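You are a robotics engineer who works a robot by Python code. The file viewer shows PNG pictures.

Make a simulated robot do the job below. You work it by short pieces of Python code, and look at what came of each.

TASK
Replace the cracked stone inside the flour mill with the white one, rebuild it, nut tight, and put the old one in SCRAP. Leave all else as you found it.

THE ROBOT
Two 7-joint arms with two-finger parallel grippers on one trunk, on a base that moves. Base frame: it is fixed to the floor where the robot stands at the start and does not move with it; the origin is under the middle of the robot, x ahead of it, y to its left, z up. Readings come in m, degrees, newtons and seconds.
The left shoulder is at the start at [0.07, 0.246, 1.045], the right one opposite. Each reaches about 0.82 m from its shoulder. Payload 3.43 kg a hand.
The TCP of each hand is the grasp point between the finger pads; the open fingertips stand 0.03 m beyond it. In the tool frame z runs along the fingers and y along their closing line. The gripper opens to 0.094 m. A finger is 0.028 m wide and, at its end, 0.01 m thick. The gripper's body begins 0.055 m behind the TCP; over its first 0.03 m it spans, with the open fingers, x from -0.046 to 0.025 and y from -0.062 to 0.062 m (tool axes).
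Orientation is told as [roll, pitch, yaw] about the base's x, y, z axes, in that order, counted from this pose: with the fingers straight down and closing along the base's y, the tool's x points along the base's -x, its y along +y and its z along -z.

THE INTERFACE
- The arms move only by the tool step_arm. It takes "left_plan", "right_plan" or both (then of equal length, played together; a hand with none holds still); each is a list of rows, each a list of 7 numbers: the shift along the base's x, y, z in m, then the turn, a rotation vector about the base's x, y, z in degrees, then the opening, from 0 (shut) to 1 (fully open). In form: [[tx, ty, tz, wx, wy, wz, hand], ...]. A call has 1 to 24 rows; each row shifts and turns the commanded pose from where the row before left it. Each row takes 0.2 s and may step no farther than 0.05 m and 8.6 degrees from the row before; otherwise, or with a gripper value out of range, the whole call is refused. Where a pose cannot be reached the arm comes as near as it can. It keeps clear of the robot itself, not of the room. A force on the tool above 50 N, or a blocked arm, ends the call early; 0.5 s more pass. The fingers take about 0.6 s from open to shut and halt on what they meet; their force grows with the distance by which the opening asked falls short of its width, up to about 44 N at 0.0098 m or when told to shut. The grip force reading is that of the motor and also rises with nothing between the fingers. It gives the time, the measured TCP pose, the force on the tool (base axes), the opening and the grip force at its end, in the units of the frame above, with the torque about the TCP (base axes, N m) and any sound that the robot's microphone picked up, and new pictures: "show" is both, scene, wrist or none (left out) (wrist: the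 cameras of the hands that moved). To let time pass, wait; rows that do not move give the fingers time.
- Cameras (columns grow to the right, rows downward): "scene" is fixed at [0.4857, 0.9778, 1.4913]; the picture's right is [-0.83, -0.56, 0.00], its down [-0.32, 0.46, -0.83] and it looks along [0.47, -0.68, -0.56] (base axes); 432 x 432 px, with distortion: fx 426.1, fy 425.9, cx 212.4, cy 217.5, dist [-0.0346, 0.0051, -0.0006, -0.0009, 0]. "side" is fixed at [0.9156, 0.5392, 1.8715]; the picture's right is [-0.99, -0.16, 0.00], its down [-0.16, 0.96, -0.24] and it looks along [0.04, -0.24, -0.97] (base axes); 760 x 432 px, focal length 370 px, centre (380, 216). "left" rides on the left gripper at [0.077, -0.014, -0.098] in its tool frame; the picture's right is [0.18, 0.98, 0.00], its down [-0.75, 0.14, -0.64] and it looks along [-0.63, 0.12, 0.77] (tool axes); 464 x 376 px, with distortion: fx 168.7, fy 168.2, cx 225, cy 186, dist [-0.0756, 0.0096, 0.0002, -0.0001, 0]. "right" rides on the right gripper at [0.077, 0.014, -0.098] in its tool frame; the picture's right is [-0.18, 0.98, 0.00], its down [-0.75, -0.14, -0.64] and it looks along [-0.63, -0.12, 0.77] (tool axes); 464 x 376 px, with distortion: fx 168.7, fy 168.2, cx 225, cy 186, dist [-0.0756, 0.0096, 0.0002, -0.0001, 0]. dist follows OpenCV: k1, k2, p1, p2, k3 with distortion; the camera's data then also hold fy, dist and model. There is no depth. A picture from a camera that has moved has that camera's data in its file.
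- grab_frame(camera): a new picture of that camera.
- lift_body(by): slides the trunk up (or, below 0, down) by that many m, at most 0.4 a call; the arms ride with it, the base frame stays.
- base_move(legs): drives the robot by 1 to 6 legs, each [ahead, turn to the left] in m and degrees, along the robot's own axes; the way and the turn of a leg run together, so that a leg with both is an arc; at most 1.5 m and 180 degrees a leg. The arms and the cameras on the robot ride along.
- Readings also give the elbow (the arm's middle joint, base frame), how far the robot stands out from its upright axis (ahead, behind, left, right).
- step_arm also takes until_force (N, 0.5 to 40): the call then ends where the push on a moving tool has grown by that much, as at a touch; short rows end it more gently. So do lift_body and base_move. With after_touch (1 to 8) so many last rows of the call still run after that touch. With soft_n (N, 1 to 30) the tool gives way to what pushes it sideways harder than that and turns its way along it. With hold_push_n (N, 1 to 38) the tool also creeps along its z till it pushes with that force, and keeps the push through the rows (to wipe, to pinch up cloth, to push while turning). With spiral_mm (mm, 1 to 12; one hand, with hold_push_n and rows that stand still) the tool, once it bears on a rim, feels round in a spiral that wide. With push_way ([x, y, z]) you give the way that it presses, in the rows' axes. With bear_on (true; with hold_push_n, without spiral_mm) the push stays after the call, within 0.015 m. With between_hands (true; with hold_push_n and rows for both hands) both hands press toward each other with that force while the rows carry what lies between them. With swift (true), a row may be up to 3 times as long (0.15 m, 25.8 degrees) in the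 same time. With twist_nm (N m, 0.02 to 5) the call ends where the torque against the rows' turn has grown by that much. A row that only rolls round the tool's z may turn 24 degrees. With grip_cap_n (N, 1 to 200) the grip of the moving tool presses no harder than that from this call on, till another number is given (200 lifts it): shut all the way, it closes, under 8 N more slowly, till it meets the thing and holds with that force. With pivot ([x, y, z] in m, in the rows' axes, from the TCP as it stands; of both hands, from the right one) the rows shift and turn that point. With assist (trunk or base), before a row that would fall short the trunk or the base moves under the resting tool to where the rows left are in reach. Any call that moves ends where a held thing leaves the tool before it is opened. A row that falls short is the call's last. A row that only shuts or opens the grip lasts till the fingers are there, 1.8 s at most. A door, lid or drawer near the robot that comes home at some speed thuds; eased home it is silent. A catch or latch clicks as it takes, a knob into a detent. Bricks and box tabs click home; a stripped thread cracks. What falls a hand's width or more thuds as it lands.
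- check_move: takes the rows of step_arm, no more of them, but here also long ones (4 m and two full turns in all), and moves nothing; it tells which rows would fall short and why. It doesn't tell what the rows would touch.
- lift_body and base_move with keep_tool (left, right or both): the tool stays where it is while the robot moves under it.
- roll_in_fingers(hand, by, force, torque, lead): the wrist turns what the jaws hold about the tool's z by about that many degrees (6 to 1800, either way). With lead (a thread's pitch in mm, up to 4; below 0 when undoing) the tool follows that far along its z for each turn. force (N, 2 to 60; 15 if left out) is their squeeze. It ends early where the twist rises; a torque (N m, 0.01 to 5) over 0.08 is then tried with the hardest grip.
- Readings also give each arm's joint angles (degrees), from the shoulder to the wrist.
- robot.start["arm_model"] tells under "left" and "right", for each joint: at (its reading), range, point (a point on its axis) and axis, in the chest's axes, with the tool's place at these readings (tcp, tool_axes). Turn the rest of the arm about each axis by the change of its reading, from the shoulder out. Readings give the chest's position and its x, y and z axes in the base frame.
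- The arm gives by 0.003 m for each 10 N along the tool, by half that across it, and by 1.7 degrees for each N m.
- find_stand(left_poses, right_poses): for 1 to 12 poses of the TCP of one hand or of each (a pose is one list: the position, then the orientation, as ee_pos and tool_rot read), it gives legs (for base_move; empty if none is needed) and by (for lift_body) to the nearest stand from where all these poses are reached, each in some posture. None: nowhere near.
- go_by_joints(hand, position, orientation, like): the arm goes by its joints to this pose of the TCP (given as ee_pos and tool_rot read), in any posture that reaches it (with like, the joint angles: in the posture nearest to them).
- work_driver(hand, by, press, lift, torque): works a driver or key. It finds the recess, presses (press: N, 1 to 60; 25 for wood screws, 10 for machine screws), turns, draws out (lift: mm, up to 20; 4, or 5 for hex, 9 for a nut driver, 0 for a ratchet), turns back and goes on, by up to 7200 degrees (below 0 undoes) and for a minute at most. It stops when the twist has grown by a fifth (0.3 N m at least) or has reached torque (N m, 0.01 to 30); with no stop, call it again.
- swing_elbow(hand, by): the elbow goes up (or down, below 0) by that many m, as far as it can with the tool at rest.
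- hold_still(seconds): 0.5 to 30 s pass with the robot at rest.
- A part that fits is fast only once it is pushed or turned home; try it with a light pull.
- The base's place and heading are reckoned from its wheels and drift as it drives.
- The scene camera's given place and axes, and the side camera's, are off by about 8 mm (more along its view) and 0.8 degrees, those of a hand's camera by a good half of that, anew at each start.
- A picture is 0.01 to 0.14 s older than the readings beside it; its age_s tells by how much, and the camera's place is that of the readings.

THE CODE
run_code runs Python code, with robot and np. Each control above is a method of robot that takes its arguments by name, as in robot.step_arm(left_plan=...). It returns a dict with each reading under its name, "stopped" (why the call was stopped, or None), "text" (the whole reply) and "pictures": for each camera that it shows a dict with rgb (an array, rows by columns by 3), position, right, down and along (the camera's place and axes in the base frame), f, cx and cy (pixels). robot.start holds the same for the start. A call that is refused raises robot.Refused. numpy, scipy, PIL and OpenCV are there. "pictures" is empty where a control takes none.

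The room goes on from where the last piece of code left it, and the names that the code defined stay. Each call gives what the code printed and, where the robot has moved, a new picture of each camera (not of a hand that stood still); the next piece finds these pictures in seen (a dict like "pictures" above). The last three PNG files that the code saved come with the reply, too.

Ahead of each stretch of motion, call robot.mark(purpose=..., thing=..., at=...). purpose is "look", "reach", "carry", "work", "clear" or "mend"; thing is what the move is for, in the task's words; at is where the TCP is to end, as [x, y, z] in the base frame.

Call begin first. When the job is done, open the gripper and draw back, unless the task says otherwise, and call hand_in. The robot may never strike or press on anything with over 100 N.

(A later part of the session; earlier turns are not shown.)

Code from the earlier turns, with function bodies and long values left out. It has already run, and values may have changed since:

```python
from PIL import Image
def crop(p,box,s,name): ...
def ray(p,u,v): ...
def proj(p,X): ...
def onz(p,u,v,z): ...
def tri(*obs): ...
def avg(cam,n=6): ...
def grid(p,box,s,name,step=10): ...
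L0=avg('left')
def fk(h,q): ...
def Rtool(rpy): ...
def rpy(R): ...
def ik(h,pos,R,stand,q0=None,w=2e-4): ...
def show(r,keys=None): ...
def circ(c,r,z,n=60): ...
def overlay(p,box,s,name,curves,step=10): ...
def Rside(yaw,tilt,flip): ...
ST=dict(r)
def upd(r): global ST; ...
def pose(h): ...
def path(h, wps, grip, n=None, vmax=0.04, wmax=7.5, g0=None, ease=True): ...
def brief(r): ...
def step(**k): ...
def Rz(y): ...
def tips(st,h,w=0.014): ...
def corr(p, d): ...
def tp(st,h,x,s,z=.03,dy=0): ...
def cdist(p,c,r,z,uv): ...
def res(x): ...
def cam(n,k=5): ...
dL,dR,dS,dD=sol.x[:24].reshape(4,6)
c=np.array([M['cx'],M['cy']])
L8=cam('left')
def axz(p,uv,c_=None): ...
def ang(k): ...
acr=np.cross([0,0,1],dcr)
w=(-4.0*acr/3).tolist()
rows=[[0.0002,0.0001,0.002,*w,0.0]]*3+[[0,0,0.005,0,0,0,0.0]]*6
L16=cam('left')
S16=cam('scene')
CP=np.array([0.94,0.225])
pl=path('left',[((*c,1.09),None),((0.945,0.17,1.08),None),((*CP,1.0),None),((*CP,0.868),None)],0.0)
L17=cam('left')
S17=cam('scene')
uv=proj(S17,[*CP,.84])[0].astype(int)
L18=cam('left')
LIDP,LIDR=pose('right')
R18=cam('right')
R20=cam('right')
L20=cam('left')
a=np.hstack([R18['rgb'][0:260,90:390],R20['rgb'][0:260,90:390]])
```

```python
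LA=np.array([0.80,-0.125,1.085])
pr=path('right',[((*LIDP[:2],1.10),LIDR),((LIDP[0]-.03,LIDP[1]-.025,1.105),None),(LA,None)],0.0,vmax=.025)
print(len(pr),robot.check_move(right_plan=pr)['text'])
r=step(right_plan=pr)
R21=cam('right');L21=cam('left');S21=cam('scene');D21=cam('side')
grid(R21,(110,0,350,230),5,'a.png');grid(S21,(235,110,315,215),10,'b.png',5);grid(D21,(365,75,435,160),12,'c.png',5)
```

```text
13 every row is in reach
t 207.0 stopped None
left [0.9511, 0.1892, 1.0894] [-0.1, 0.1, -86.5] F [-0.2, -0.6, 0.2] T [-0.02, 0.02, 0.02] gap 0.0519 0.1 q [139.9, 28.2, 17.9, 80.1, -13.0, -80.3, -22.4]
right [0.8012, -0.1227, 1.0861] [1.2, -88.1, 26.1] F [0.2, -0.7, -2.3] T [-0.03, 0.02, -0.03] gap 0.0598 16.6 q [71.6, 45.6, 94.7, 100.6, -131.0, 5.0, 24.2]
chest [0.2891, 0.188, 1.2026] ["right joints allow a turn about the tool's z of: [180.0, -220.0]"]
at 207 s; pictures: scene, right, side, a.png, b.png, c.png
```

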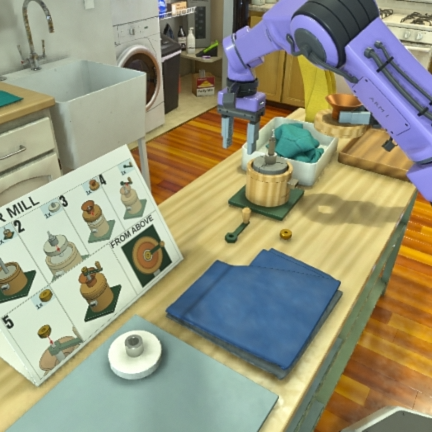

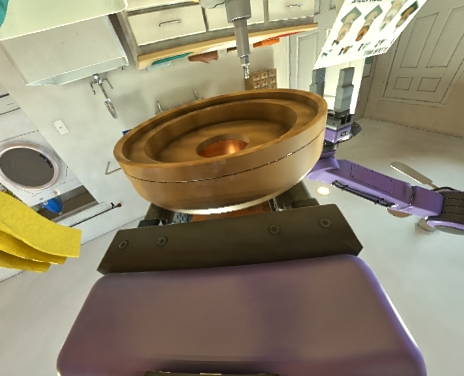

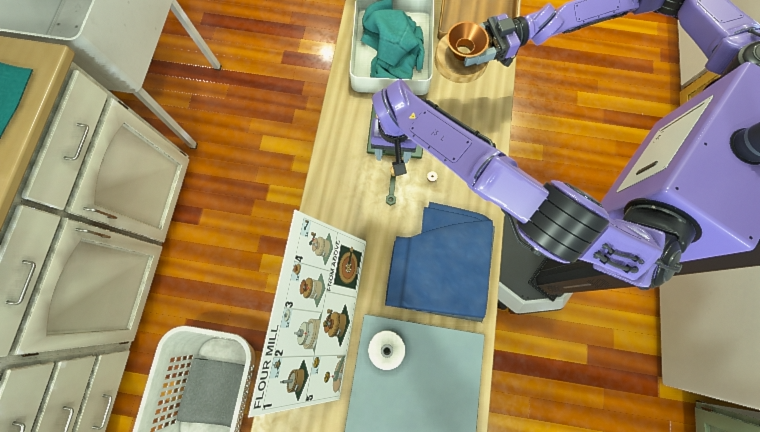

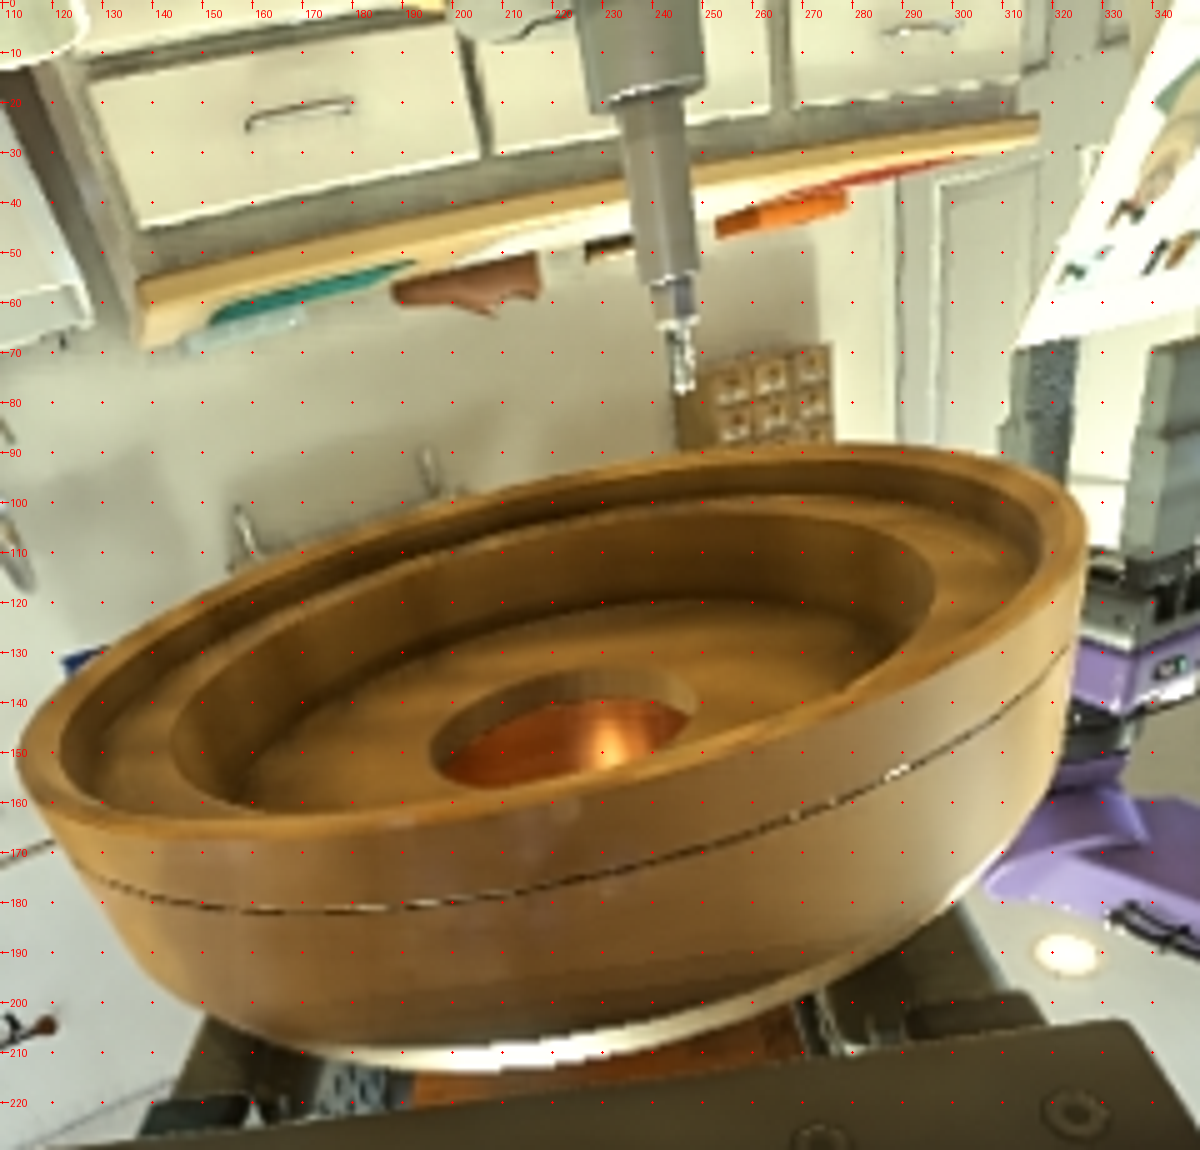

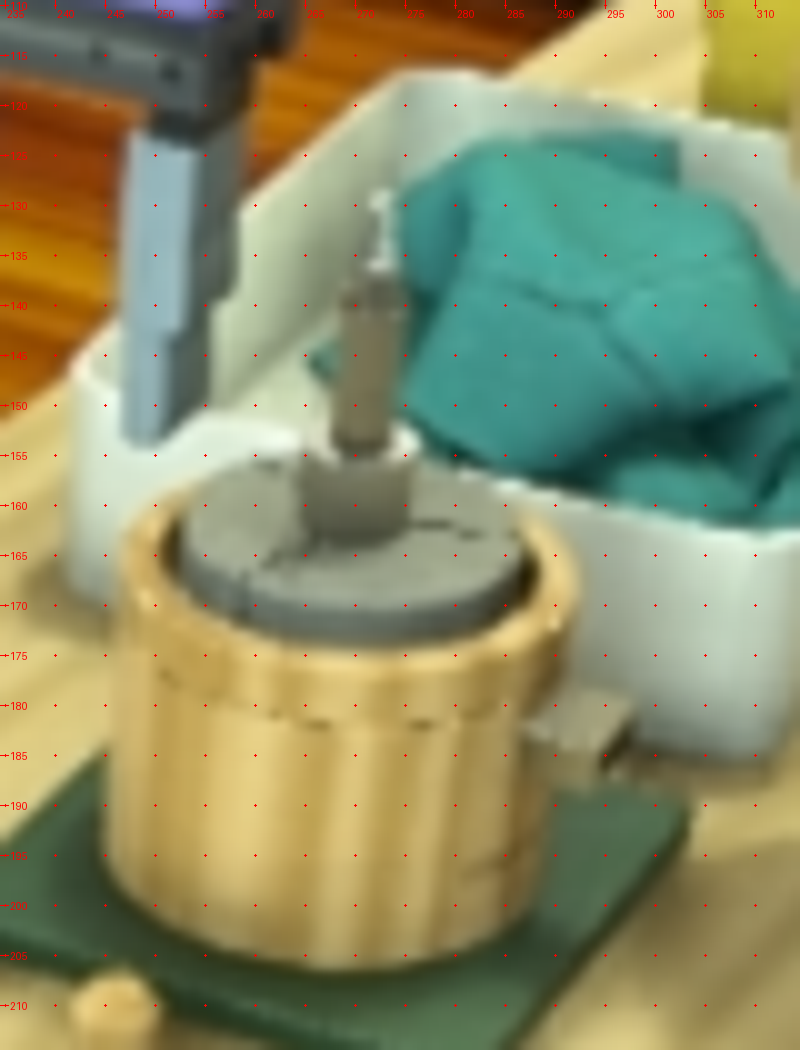

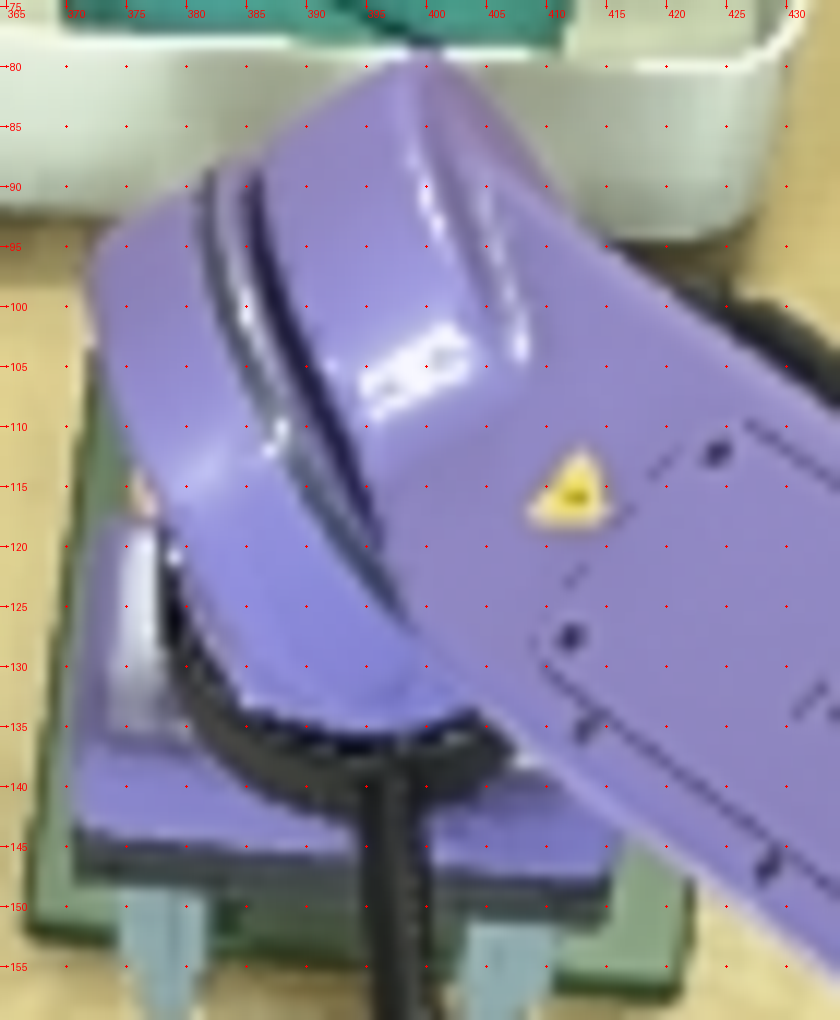

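```python
for n,uv in dict(stud=(246.1,78),hextop=(244.6,64),shoulder=(243,55.5),hubtop=(238.6,19.8)).items(): print(n,axz(R21,uv))
print('scene',axz(S21,(270.2,153.6)),axz(S21,(269.8,163.3)),axz(S21,(272.7,129.7)))
sp=[(.003,1.038),(.006,1.022),(.008,1.009),(.015,.968),(.015,.943),(.0475,.943),(.062,.935)]
overlay(R21,(210,0,280,90),11,'a.png',[circ(c,r_,z) for r_,z in sp],5)
overlay(S21,(240,120,300,190),14,'b.png',[circ(c,r_,z) for r_,z in sp],5)
L0c=corr(L0,dL)
for z in (.824,.87,.875,.88):
  print(z,[onz(L0c,*uv,z).round(3) for uv in [(373,219),(405,190),(378.5,227),(409,229.5),(447,202),(415,196),(400,214)]])
print('bin corners',tri((L0c,373,219),(L8,422.5,233)),tri((L0c,378.5,227.3),(L8,429,242)),tri((L0c,409,229.7),(L8,436,252)))
```

```text
stud [9.5760e-01 1.0000e-04 1.0433e+00]
hextop [9.5750e-01 3.0000e-04 1.0247e+00]
shoulder [ 9.5790e-01 -4.0000e-04  1.0138e+00]
hubtop [ 9.578e-01 -2.000e-04  9.729e-01]
scene [0.9575 0.0015 0.9694] [9.563e-01 9.000e-04 9.398e-01] [0.9567 0.0011 1.0392]
0.824 [array([0.8  , 0.89 , 0.824]), array([0.65 , 0.891, 0.824]), array([0.841, 0.957, 0.824]), array([0.838, 1.125, 0.824]), array([0.669, 1.125, 0.824]), array([0.666, 0.956, 0.824]), array([0.757, 0.983, 0.824])]
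0.87 [array([0.754, 0.811, 0.87 ]), array([0.623, 0.812, 0.87 ]), array([0.79, 0.87, 0.87]), array([0.787, 1.017, 0.87 ]), array([0.639, 1.017, 0.87 ]), array([0.637, 0.869, 0.87 ]), array([0.716, 0.893, 0.87 ])]
0.875 [array([0.749, 0.802, 0.875]), array([0.62 , 0.803, 0.875]), array([0.785, 0.86 , 0.875]), array([0.782, 1.005, 0.875]), array([0.635, 1.006, 0.875]), array([0.634, 0.86 , 0.875]), array([0.712, 0.883, 0.875])]
0.88 [array([0.744, 0.794, 0.88 ]), array([0.617, 0.794, 0.88 ]), array([0.779, 0.851, 0.88 ]), array([0.776, 0.993, 0.88 ]), array([0.632, 0.994, 0.88 ]), array([0.63, 0.85, 0.88]), array([0.707, 0.873, 0.88 ])]
bin corners (array([0.8071, 0.9018, 0.8198]), [0.0026, 0.0026]) (array([0.8118, 0.9042, 0.8564]), [0.0037, 0.0037]) (array([0.8063, 1.0556, 0.8558]), [0.0017, 0.0017])
at 207 s; pictures: a.png, b.png
```

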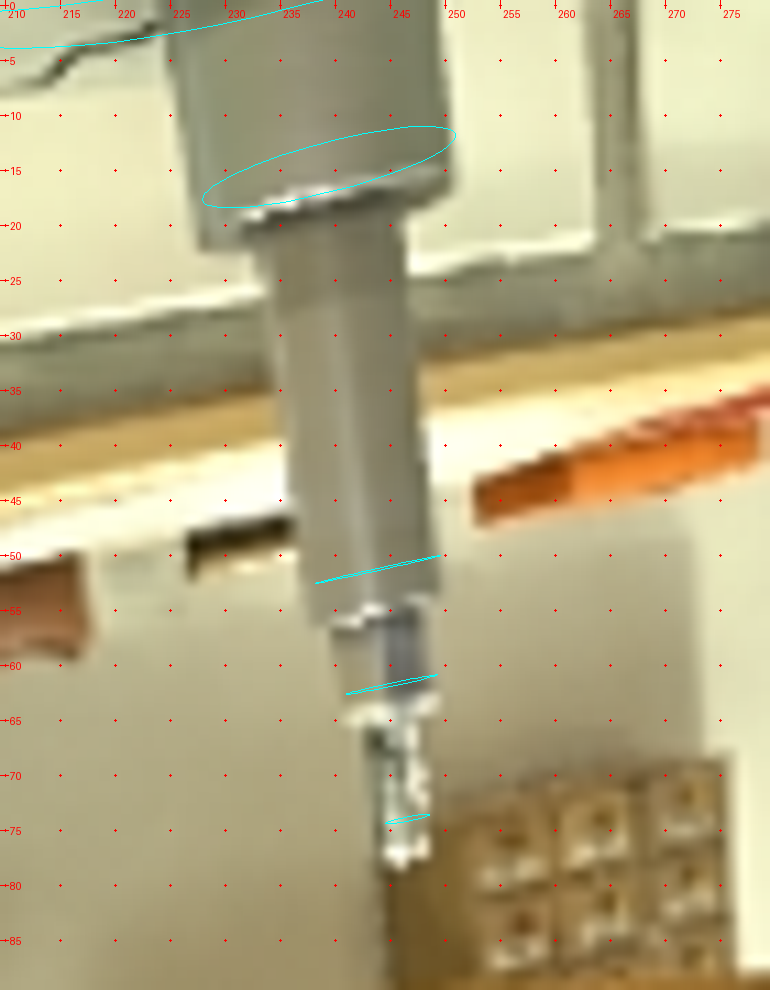

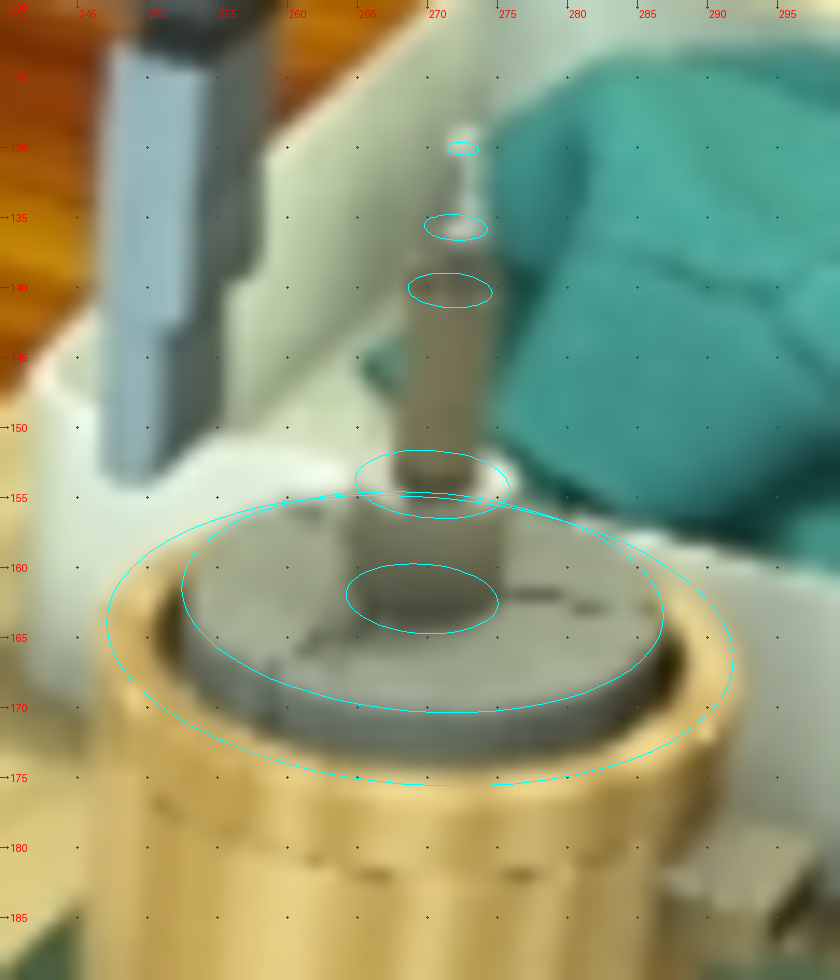

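```python
tl=22;RM=Rside(-55,90-tl,0);G=np.array([*c,0.961]);TM=G-0.024*RM[:,2]
RB=Rside(65,90-tl,0);GB=np.array([0.73,0.975,0.868]);TB=GB-0.024*RB[:,2]
stand=(0.2885,0.189,-29.8,1.203);q=np.array(ST['left_joint angles'])
for p,R in [(TM,RM),(TM+[0,0,.13],RM),((.84,.35,1.09),Rside(0,68,0)),((.76,.7,1.02),Rside(45,68,0)),(TB+[0,0,.07],RB),(TB,RB)]:
    o=ik('left',p,R,stand,q);q=o[0];print(np.round(p,3),o)
pl=path('left',[((TM[0],TM[1]+.03,1.092),RM),((*TM[:2],1.07),None),(TM+[0,0,.012],None)],0.52,vmax=.03)
print(len(pl),robot.check_move(left_plan=pl)['text'])
robot.mark(purpose='reach',thing='cracked stone',at=TM.tolist())
r=step(left_plan=pl)
L22=cam('left');R22=cam('right');T=tips(ST,'left')
overlay(L22,(160,90,290,215),8,'a.png',[circ(c,r_,z) for r_,z in sp]+T,5)
overlay(R22,(200,0,310,110),9,'b.png',T,5)
```

```text
[0.952 0.009 0.983] (array([123.,   9.,  18.,  74., -10., -37.,  -1.]), 0.0, array([0.71, 0.27, 1.34]))
[0.952 0.009 1.113] (array([134.,  13.,  25.,  72., -11., -56.,   8.]), 0.0, array([0.69, 0.3 , 1.38]))
[0.84 0.35 1.09] (array([168., -14., -32., 133.,  49., -31., -23.]), 0.0, array([0.52, 0.28, 1.48]))
[0.76 0.7  1.02] (array([166.,  23., -79., 119.,  45., -19., -34.]), 0.0, array([0.6 , 0.46, 1.45]))
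[0.726 0.967 0.96 ] (array([ 164.,   70., -100.,   54.,   50.,  -47.,   -7.]), 0.0, array([0.62, 0.6 , 1.27]))
[0.726 0.967 0.89 ] (array([165.,  79., -97.,  47.,  45., -41.,  -7.]), 0.0, array([0.62, 0.62, 1.23]))
10 every row is in reach
t 209.5 stopped None
left [0.9498, 0.0081, 0.9952] [0.1, -21.9, -55.4] F [-0.3, 0.8, 0.0] T [0.03, -0.04, -0.03] gap 0.0489 0.1 q [123.7, 10.5, 20.4, 74.5, -14.4, -38.6, 1.7]
right [0.801, -0.123, 1.0861] [1.4, -88.0, 25.9] F [-0.8, 1.0, -2.0] T [-0.06, 0.07, 0.0] gap 0.0598 17.1 q [71.3, 45.6, 94.8, 100.4, -131.1, 5.2, 24.0]
chest [0.2882, 0.1888, 1.2046] ["left joints allow a turn about the tool's z of: [200.0, -210.0]"]
at 210 s; pictures: scene, left, side, a.png, b.png
```

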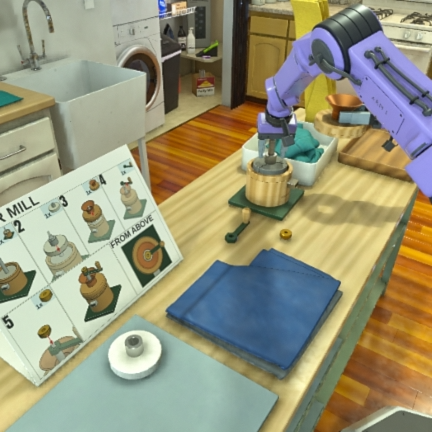

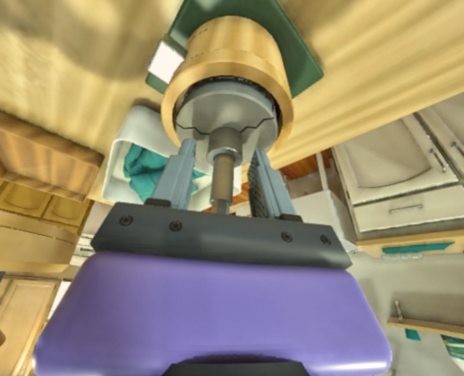

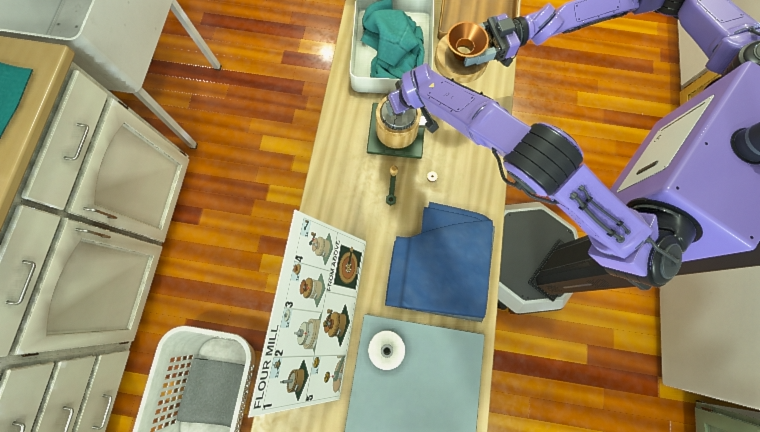

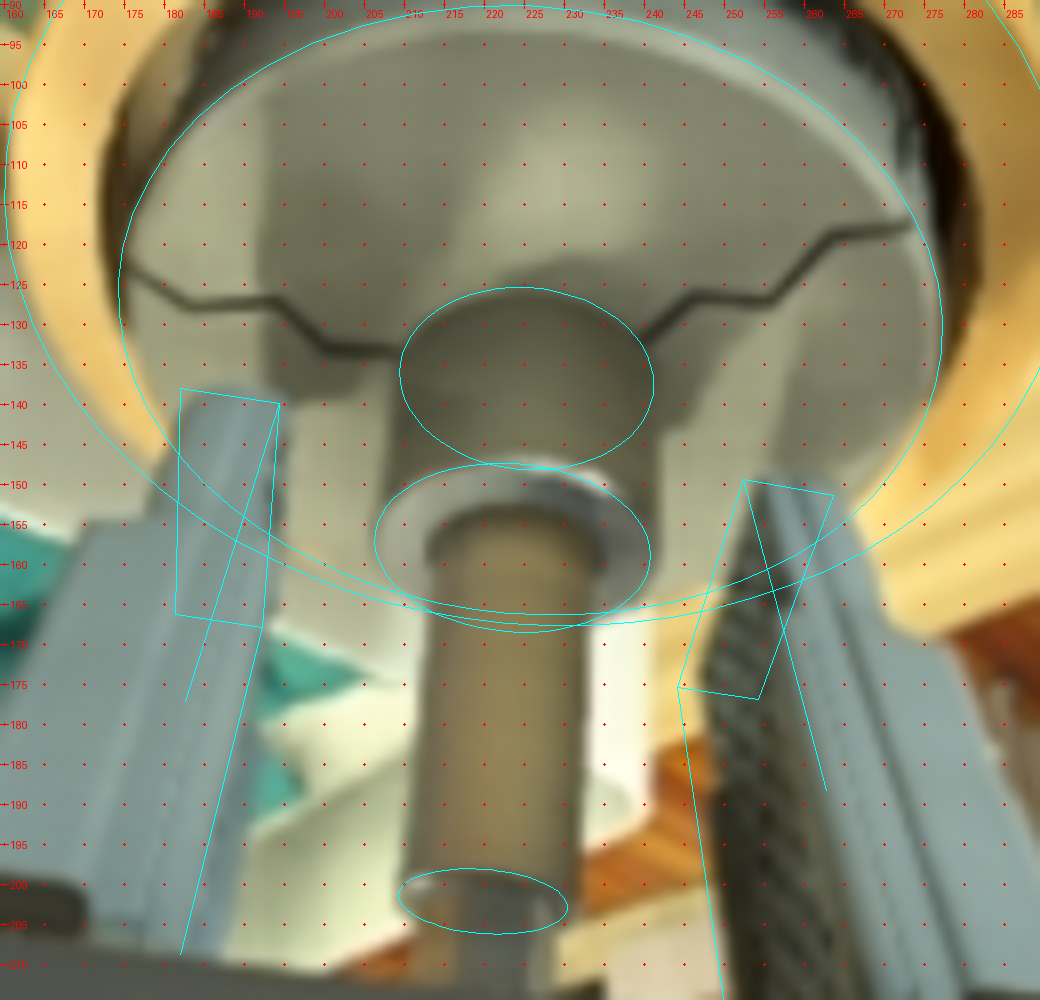

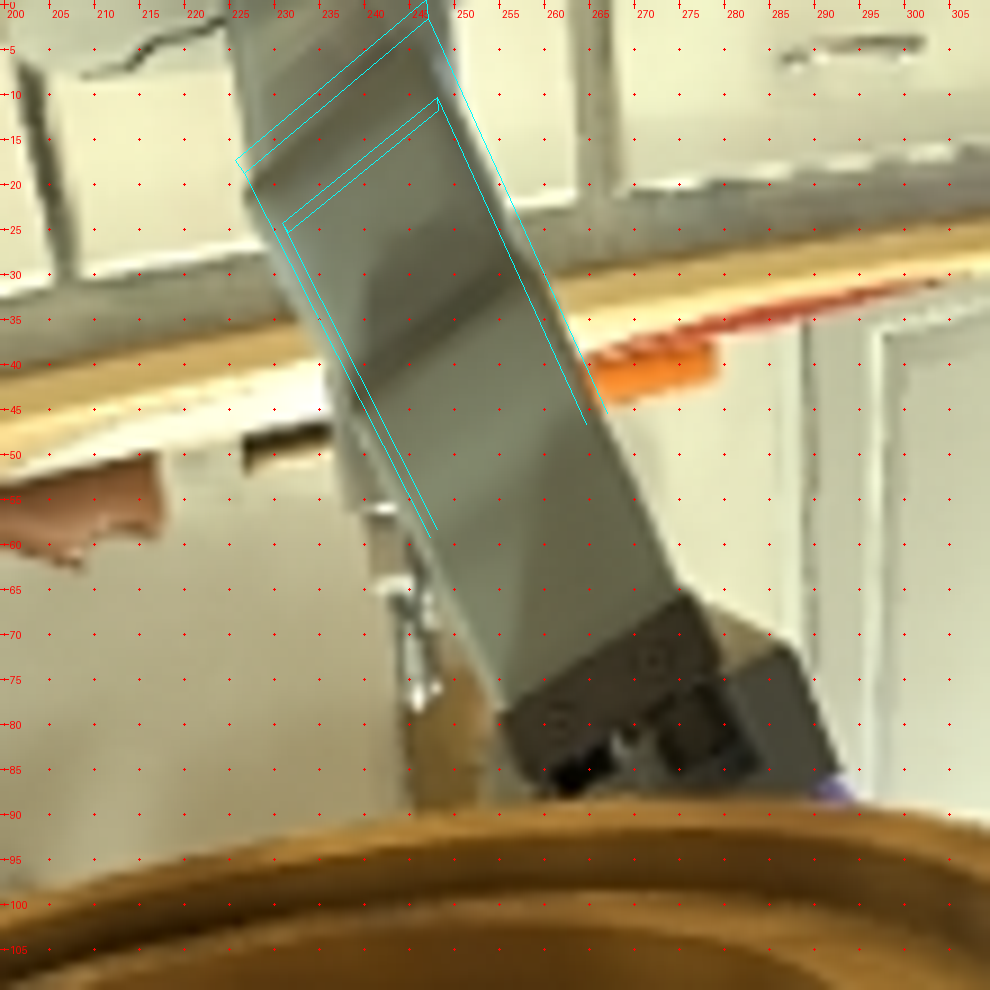

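```python
r=step(left_plan=[[0.0002,0.0001,-0.004,0,0,0,0.46]]*3,until_force=5)
r=step(left_plan=[[0,0,0,0,0,0,0.0]]*2,grip_cap_n=40)
L23=cam('left');ST23=dict(ST)
robot.mark(purpose='carry',thing='cracked stone',at=TB.tolist())
r=step(left_plan=[[0,0,0.005,0,0,0,0.0]]*6,until_force=14)
L24=cam('left');R24=cam('right')
W=Image.new('RGB',(1400,750));W.paste(grid(L23,(155,65,295,215),5,None),(0,0));W.paste(grid(L24,(155,65,295,215),5,None),(700,0));W.save('a.png')
grid(R24,(180,0,310,110),8,'b.png',5)
```

```text
t 210.6 stopped None
left [0.9517, 0.0085, 0.982] [0.0, -21.9, -55.4] F [-0.3, 1.3, -0.2] T [0.01, 0.02, 0.0] gap 0.0432 0.1 q [122.3, 10.4, 20.2, 74.0, -14.7, -37.5, 1.2]
right [0.8012, -0.123, 1.086] [1.9, -88.0, 25.4] F [0.2, -1.4, -1.8] T [-0.02, 0.04, 0.0] gap 0.0598 17.2 q [71.3, 45.5, 94.8, 100.4, -131.1, 5.2, 24.0]
chest [0.2883, 0.1886, 1.2045] ["left joints allow a turn about the tool's z of: [200.0, -210.0]"]
t 212.0 stopped None
left [0.952, 0.0084, 0.9818] [0.1, -22.0, -55.4] F [0.7, 0.6, -1.0] T [-0.01, -0.04, 0.01] gap 0.0317 43.9 q [122.4, 10.3, 20.2, 74.1, -14.7, -37.5, 1.3]
right [0.8017, -0.1232, 1.0857] [2.3, -87.9, 24.9] F [-0.4, 0.5, -2.3] T [-0.01, 0.04, -0.01] gap 0.0598 17.2 q [71.3, 45.6, 94.8, 100.4, -131.1, 5.2, 24.0]
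chest [0.2892, 0.1891, 1.205] ["left joints allow a turn about the tool's z of: [200.0, -210.0]"]
t 213.7 stopped None
left [0.9505, 0.0096, 1.0162] [0.0, -21.9, -55.4] F [-0.2, -0.4, -3.8] T [0.04, 0.02, 0.01] gap 0.0317 43.9 q [126.0, 10.8, 20.6, 74.8, -13.1, -41.2, 2.2]
right [0.8016, -0.1232, 1.0857] [2.4, -88.0, 24.8] F [-0.7, 0.1, -2.2] T [-0.04, 0.03, -0.01] gap 0.0598 17.1 q [71.3, 45.5, 94.8, 100.4, -131.1, 5.2, 24.0]
chest [0.2891, 0.189, 1.205] ["left joints allow a turn about the tool's z of: [200.0, -210.0]"]
at 214 s; pictures: scene, left, side, a.png, b.png
```

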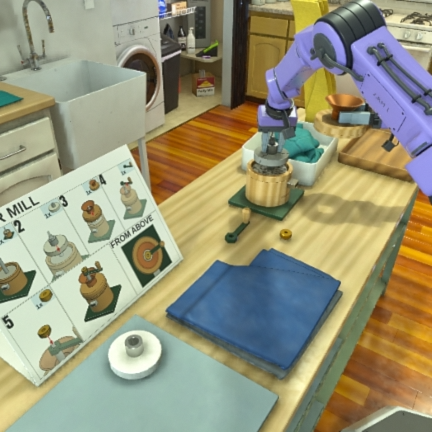

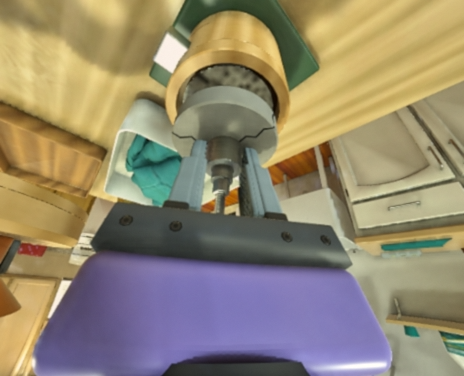

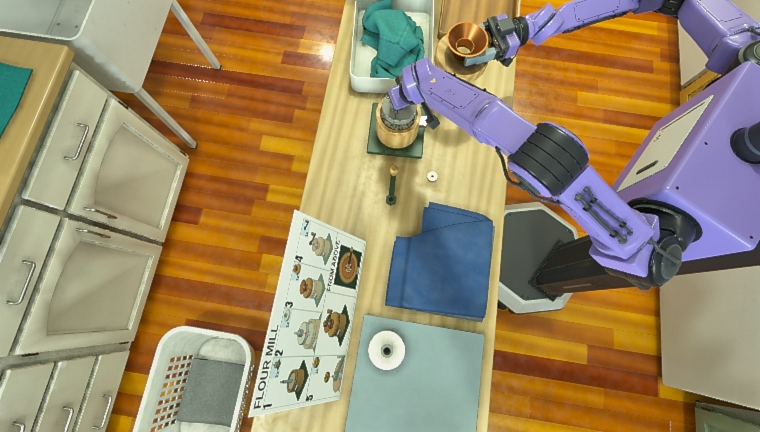

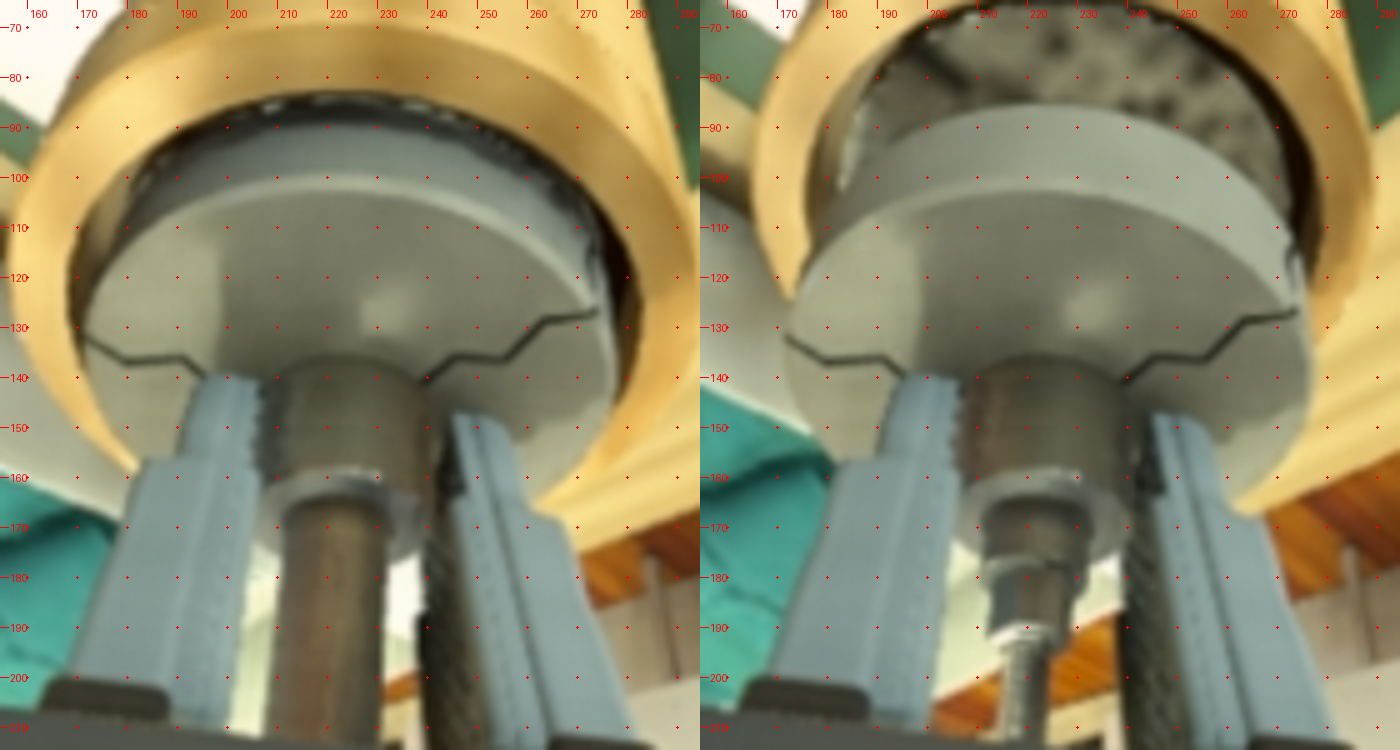

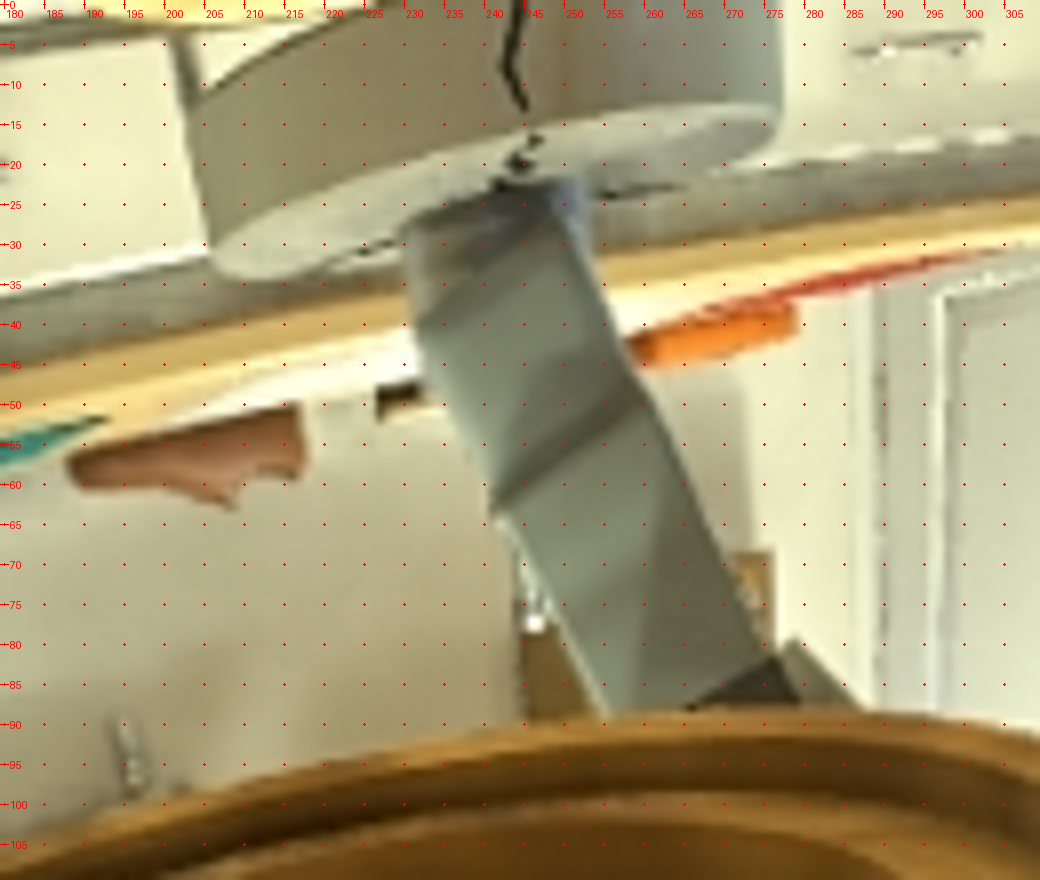

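```python
p0=pose('left')[0]
p1=path('left',[((0.9515,0.009,1.12),None)],0.0,vmax=.025)
r=step(left_plan=p1)
pl=path('left',[((0.94,0.15,1.12),Rside(-35,68,0)),((0.90,0.45,1.09),Rside(5,68,0)),((0.81,0.78,1.03),Rside(45,68,0)),((TB[0]+.005,TB[1]-.02,0.975),RB)],0.0,vmax=.047,wmax=8)
print(len(pl));cm=robot.check_move(left_plan=pl)['text'];print(cm)
if 'every row' in cm and len(pl)<=24:
    r=step(left_plan=pl)
    L25=cam('left');grid(L25,(80,0,380,230),4.5,'a.png')
```

```text
t 215.3 stopped None
left [0.9539, 0.0075, 1.1178] [0.0, -21.9, -55.4] F [-0.6, 0.4, -4.4] T [0.08, 0.04, 0.03] gap 0.0317 44.3 q [134.9, 11.4, 22.6, 71.7, -7.0, -55.7, 5.7]
right [0.8006, -0.1249, 1.0842] [2.6, -87.9, 24.6] F [-0.2, -0.6, -2.5] T [-0.02, 0.05, -0.02] gap 0.0598 16.7 q [71.3, 45.6, 94.8, 100.4, -131.1, 5.2, 24.0]
chest [0.2892, 0.189, 1.205] ["left joints allow a turn about the tool's z of: [210.0, -190.0]"]
23
every row is in reach
t 220.6 stopped None
left [0.7302, 0.9468, 0.9754] [0.5, -22.0, 64.9] F [-1.0, 0.3, -4.0] T [-0.03, 0.0, -0.02] gap 0.0317 43.7 q [153.2, 63.8, -94.7, 62.3, 57.7, -46.1, -11.5]
right [0.8008, -0.1219, 1.0865] [1.2, -87.9, 25.9] F [-0.4, 0.7, -2.2] T [0.02, 0.04, -0.01] gap 0.0598 16.5 q [71.4, 45.6, 94.8, 100.4, -131.1, 5.2, 24.0]
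chest [0.2889, 0.1899, 1.2047] ["left joints allow a turn about the tool's z of: [160.0, -190.0]"]
at 221 s; pictures: scene, left, side, a.png
```

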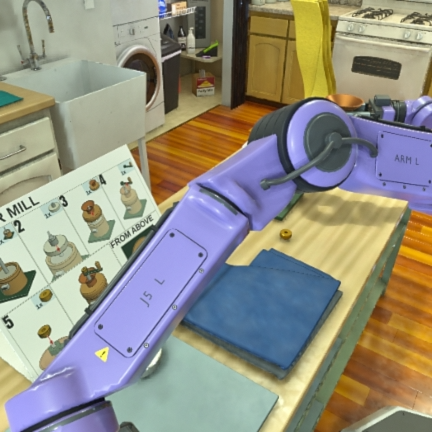

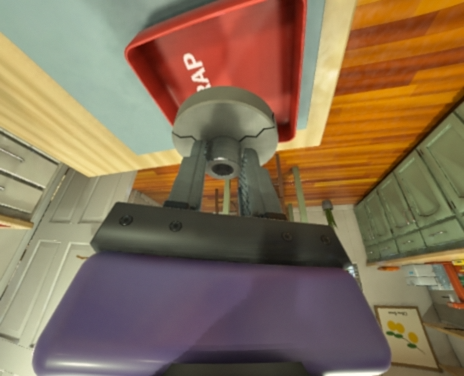

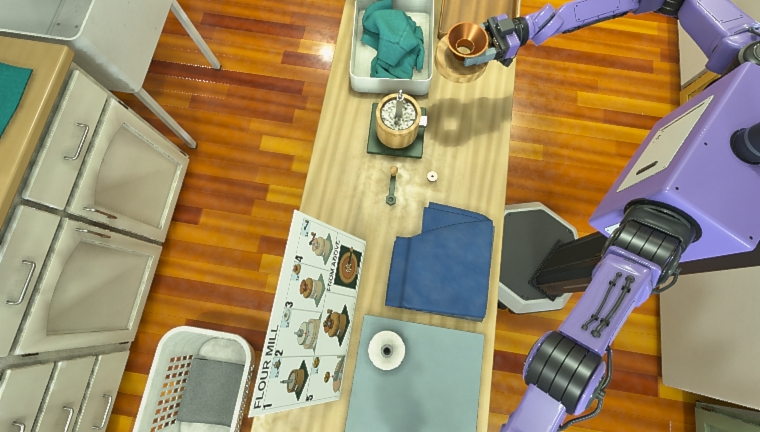

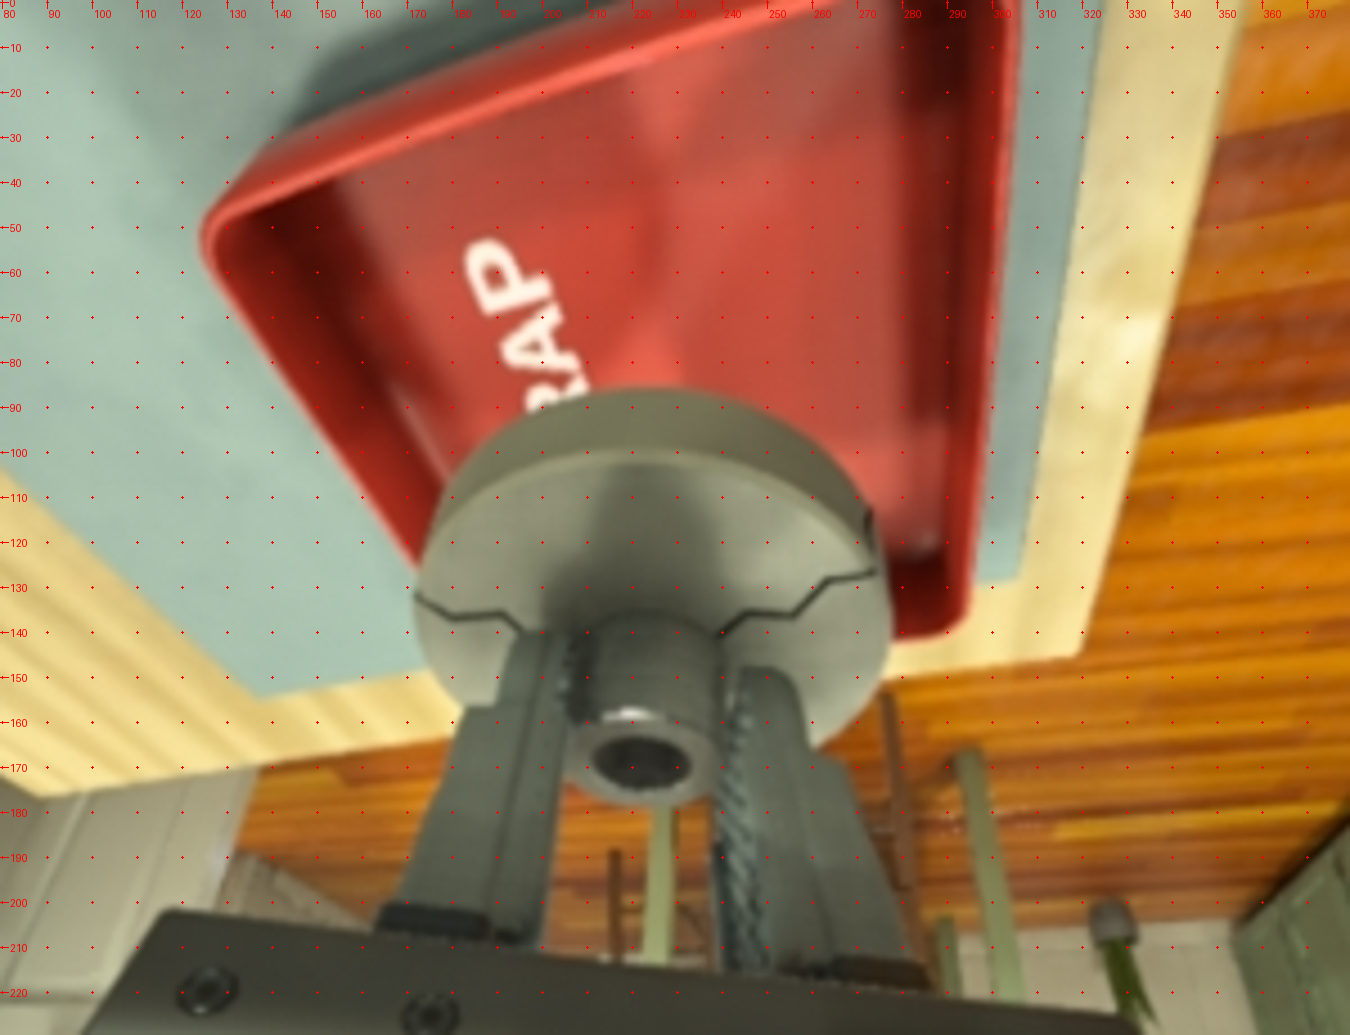

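```python
for z in (.857,.865):
    print(z,[onz(L25,*uv,z).round(3) for uv in [(124,50),(294,141),(255,1),(304,2),(170,122)]])
print(tri((L25,124,50),(L0c,378.5,227.3),(L8,429,242)),tri((L25,294,141),(L0c,447,202)))
print('mat',onz(L25,137,155,.824),onz(L25,306,128,.824))
D25=cam('side');grid(D25,(365,75,435,160),12,'a.png',5)
```

```text
0.857 [array([0.819, 0.885, 0.857]), array([0.655, 1.05 , 0.857]), array([0.693, 0.884, 0.857]), array([0.657, 0.892, 0.857]), array([0.822, 0.977, 0.857])]
0.865 [array([0.813, 0.884, 0.865]), array([0.657, 1.041, 0.865]), array([0.693, 0.882, 0.865]), array([0.659, 0.89 , 0.865]), array([0.816, 0.972, 0.865])]
(array([0.8103, 0.8871, 0.8634]), [0.005, 0.0084, 0.0045]) (array([0.6519, 1.0603, 0.8502]), [0.0018, 0.0018])
mat [0.96472414 1.06464986 0.824     ] [0.63072144 1.05997194 0.824     ]
at 221 s; pictures: a.png
```

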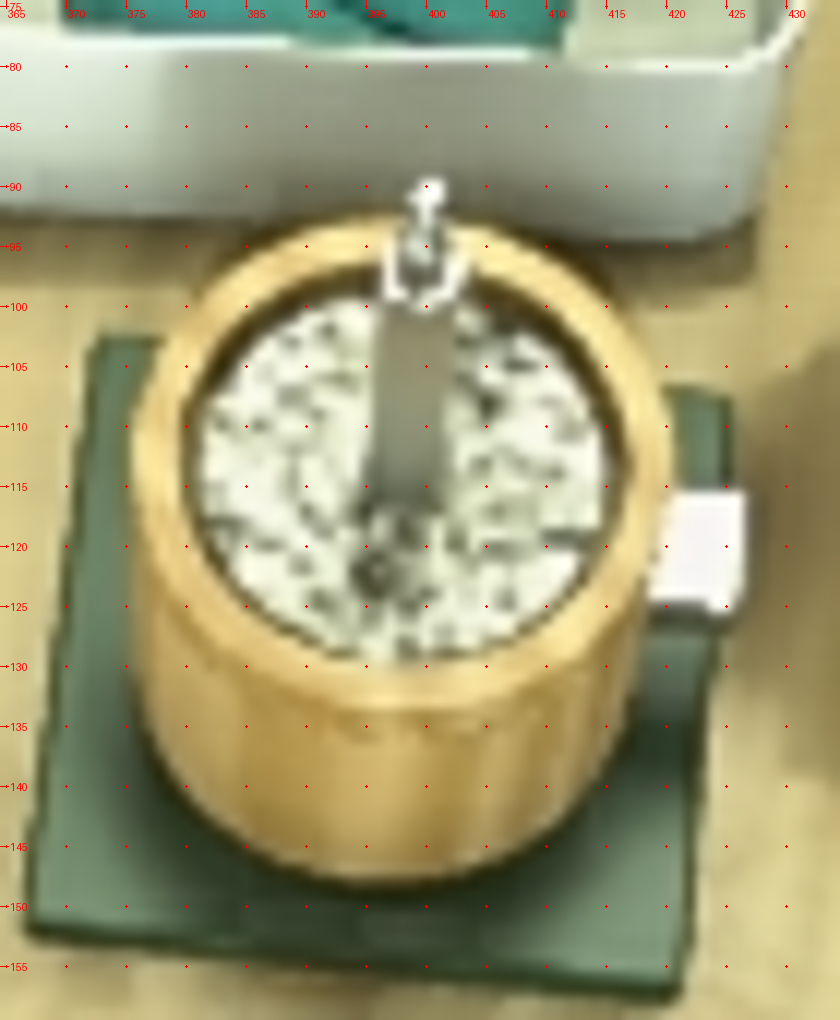

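```python
robot.mark(purpose='carry',thing='cracked stone',at=[0.733,0.958,0.888])
r=step(left_plan=path('left',[((0.733,0.958,0.95),RB),((0.733,0.958,0.90),None)],0.0,vmax=.025))
r=step(left_plan=[[0,0,-0.004,0,0,0,0.0]]*7,until_force=5)
L26=cam('left',3);grid(L26,(80,0,380,230),4,'a.png')
```

```text
t 222.0 stopped None
left [0.7329, 0.9592, 0.9001] [-0.1, -22.1, 65.2] F [0.0, -0.7, -4.9] T [-0.06, 0.03, 0.0] gap 0.0317 44.0 q [150.9, 76.3, -88.1, 51.4, 53.2, -41.6, -10.0]
right [0.8018, -0.1234, 1.085] [0.2, -87.8, 26.9] F [-0.2, -0.6, -1.6] T [-0.01, 0.02, 0.06] gap 0.0598 16.7 q [71.3, 45.6, 94.8, 100.5, -131.1, 5.2, 24.0]
chest [0.289, 0.1904, 1.2047] ["left joints allow a turn about the tool's z of: [160.0, -180.0]"]
t 223.4 stopped stopped in row 4 (left hand): the force on the tool changed by as much as was asked; the commanded pose now lies on the row's line, as far along as the tool got
left [0.7312, 0.9586, 0.8931] [-0.1, -22.1, 65.2] F [-0.2, 0.9, -4.5] T [0.05, -0.01, -0.06] gap 0.0317 44.3 q [150.5, 77.3, -87.2, 50.8, 52.6, -40.8, -10.1]
right [0.8018, -0.1237, 1.0848] [0.9, -87.9, 26.3] F [0.1, 0.2, -2.7] T [0.0, 0.01, 0.02] gap 0.0598 16.2 q [71.4, 45.6, 94.8, 100.4, -131.1, 5.2, 24.0]
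chest [0.2889, 0.1901, 1.2046] ["left joints allow a turn about the tool's z of: [160.0, -180.0]", "stopped in row 4 (left hand): the force on the tool changed by as much as was asked; the commanded pose now lies on the row's line, as far along as the tool got"]
at 223 s; pictures: scene, left, side, a.png
```

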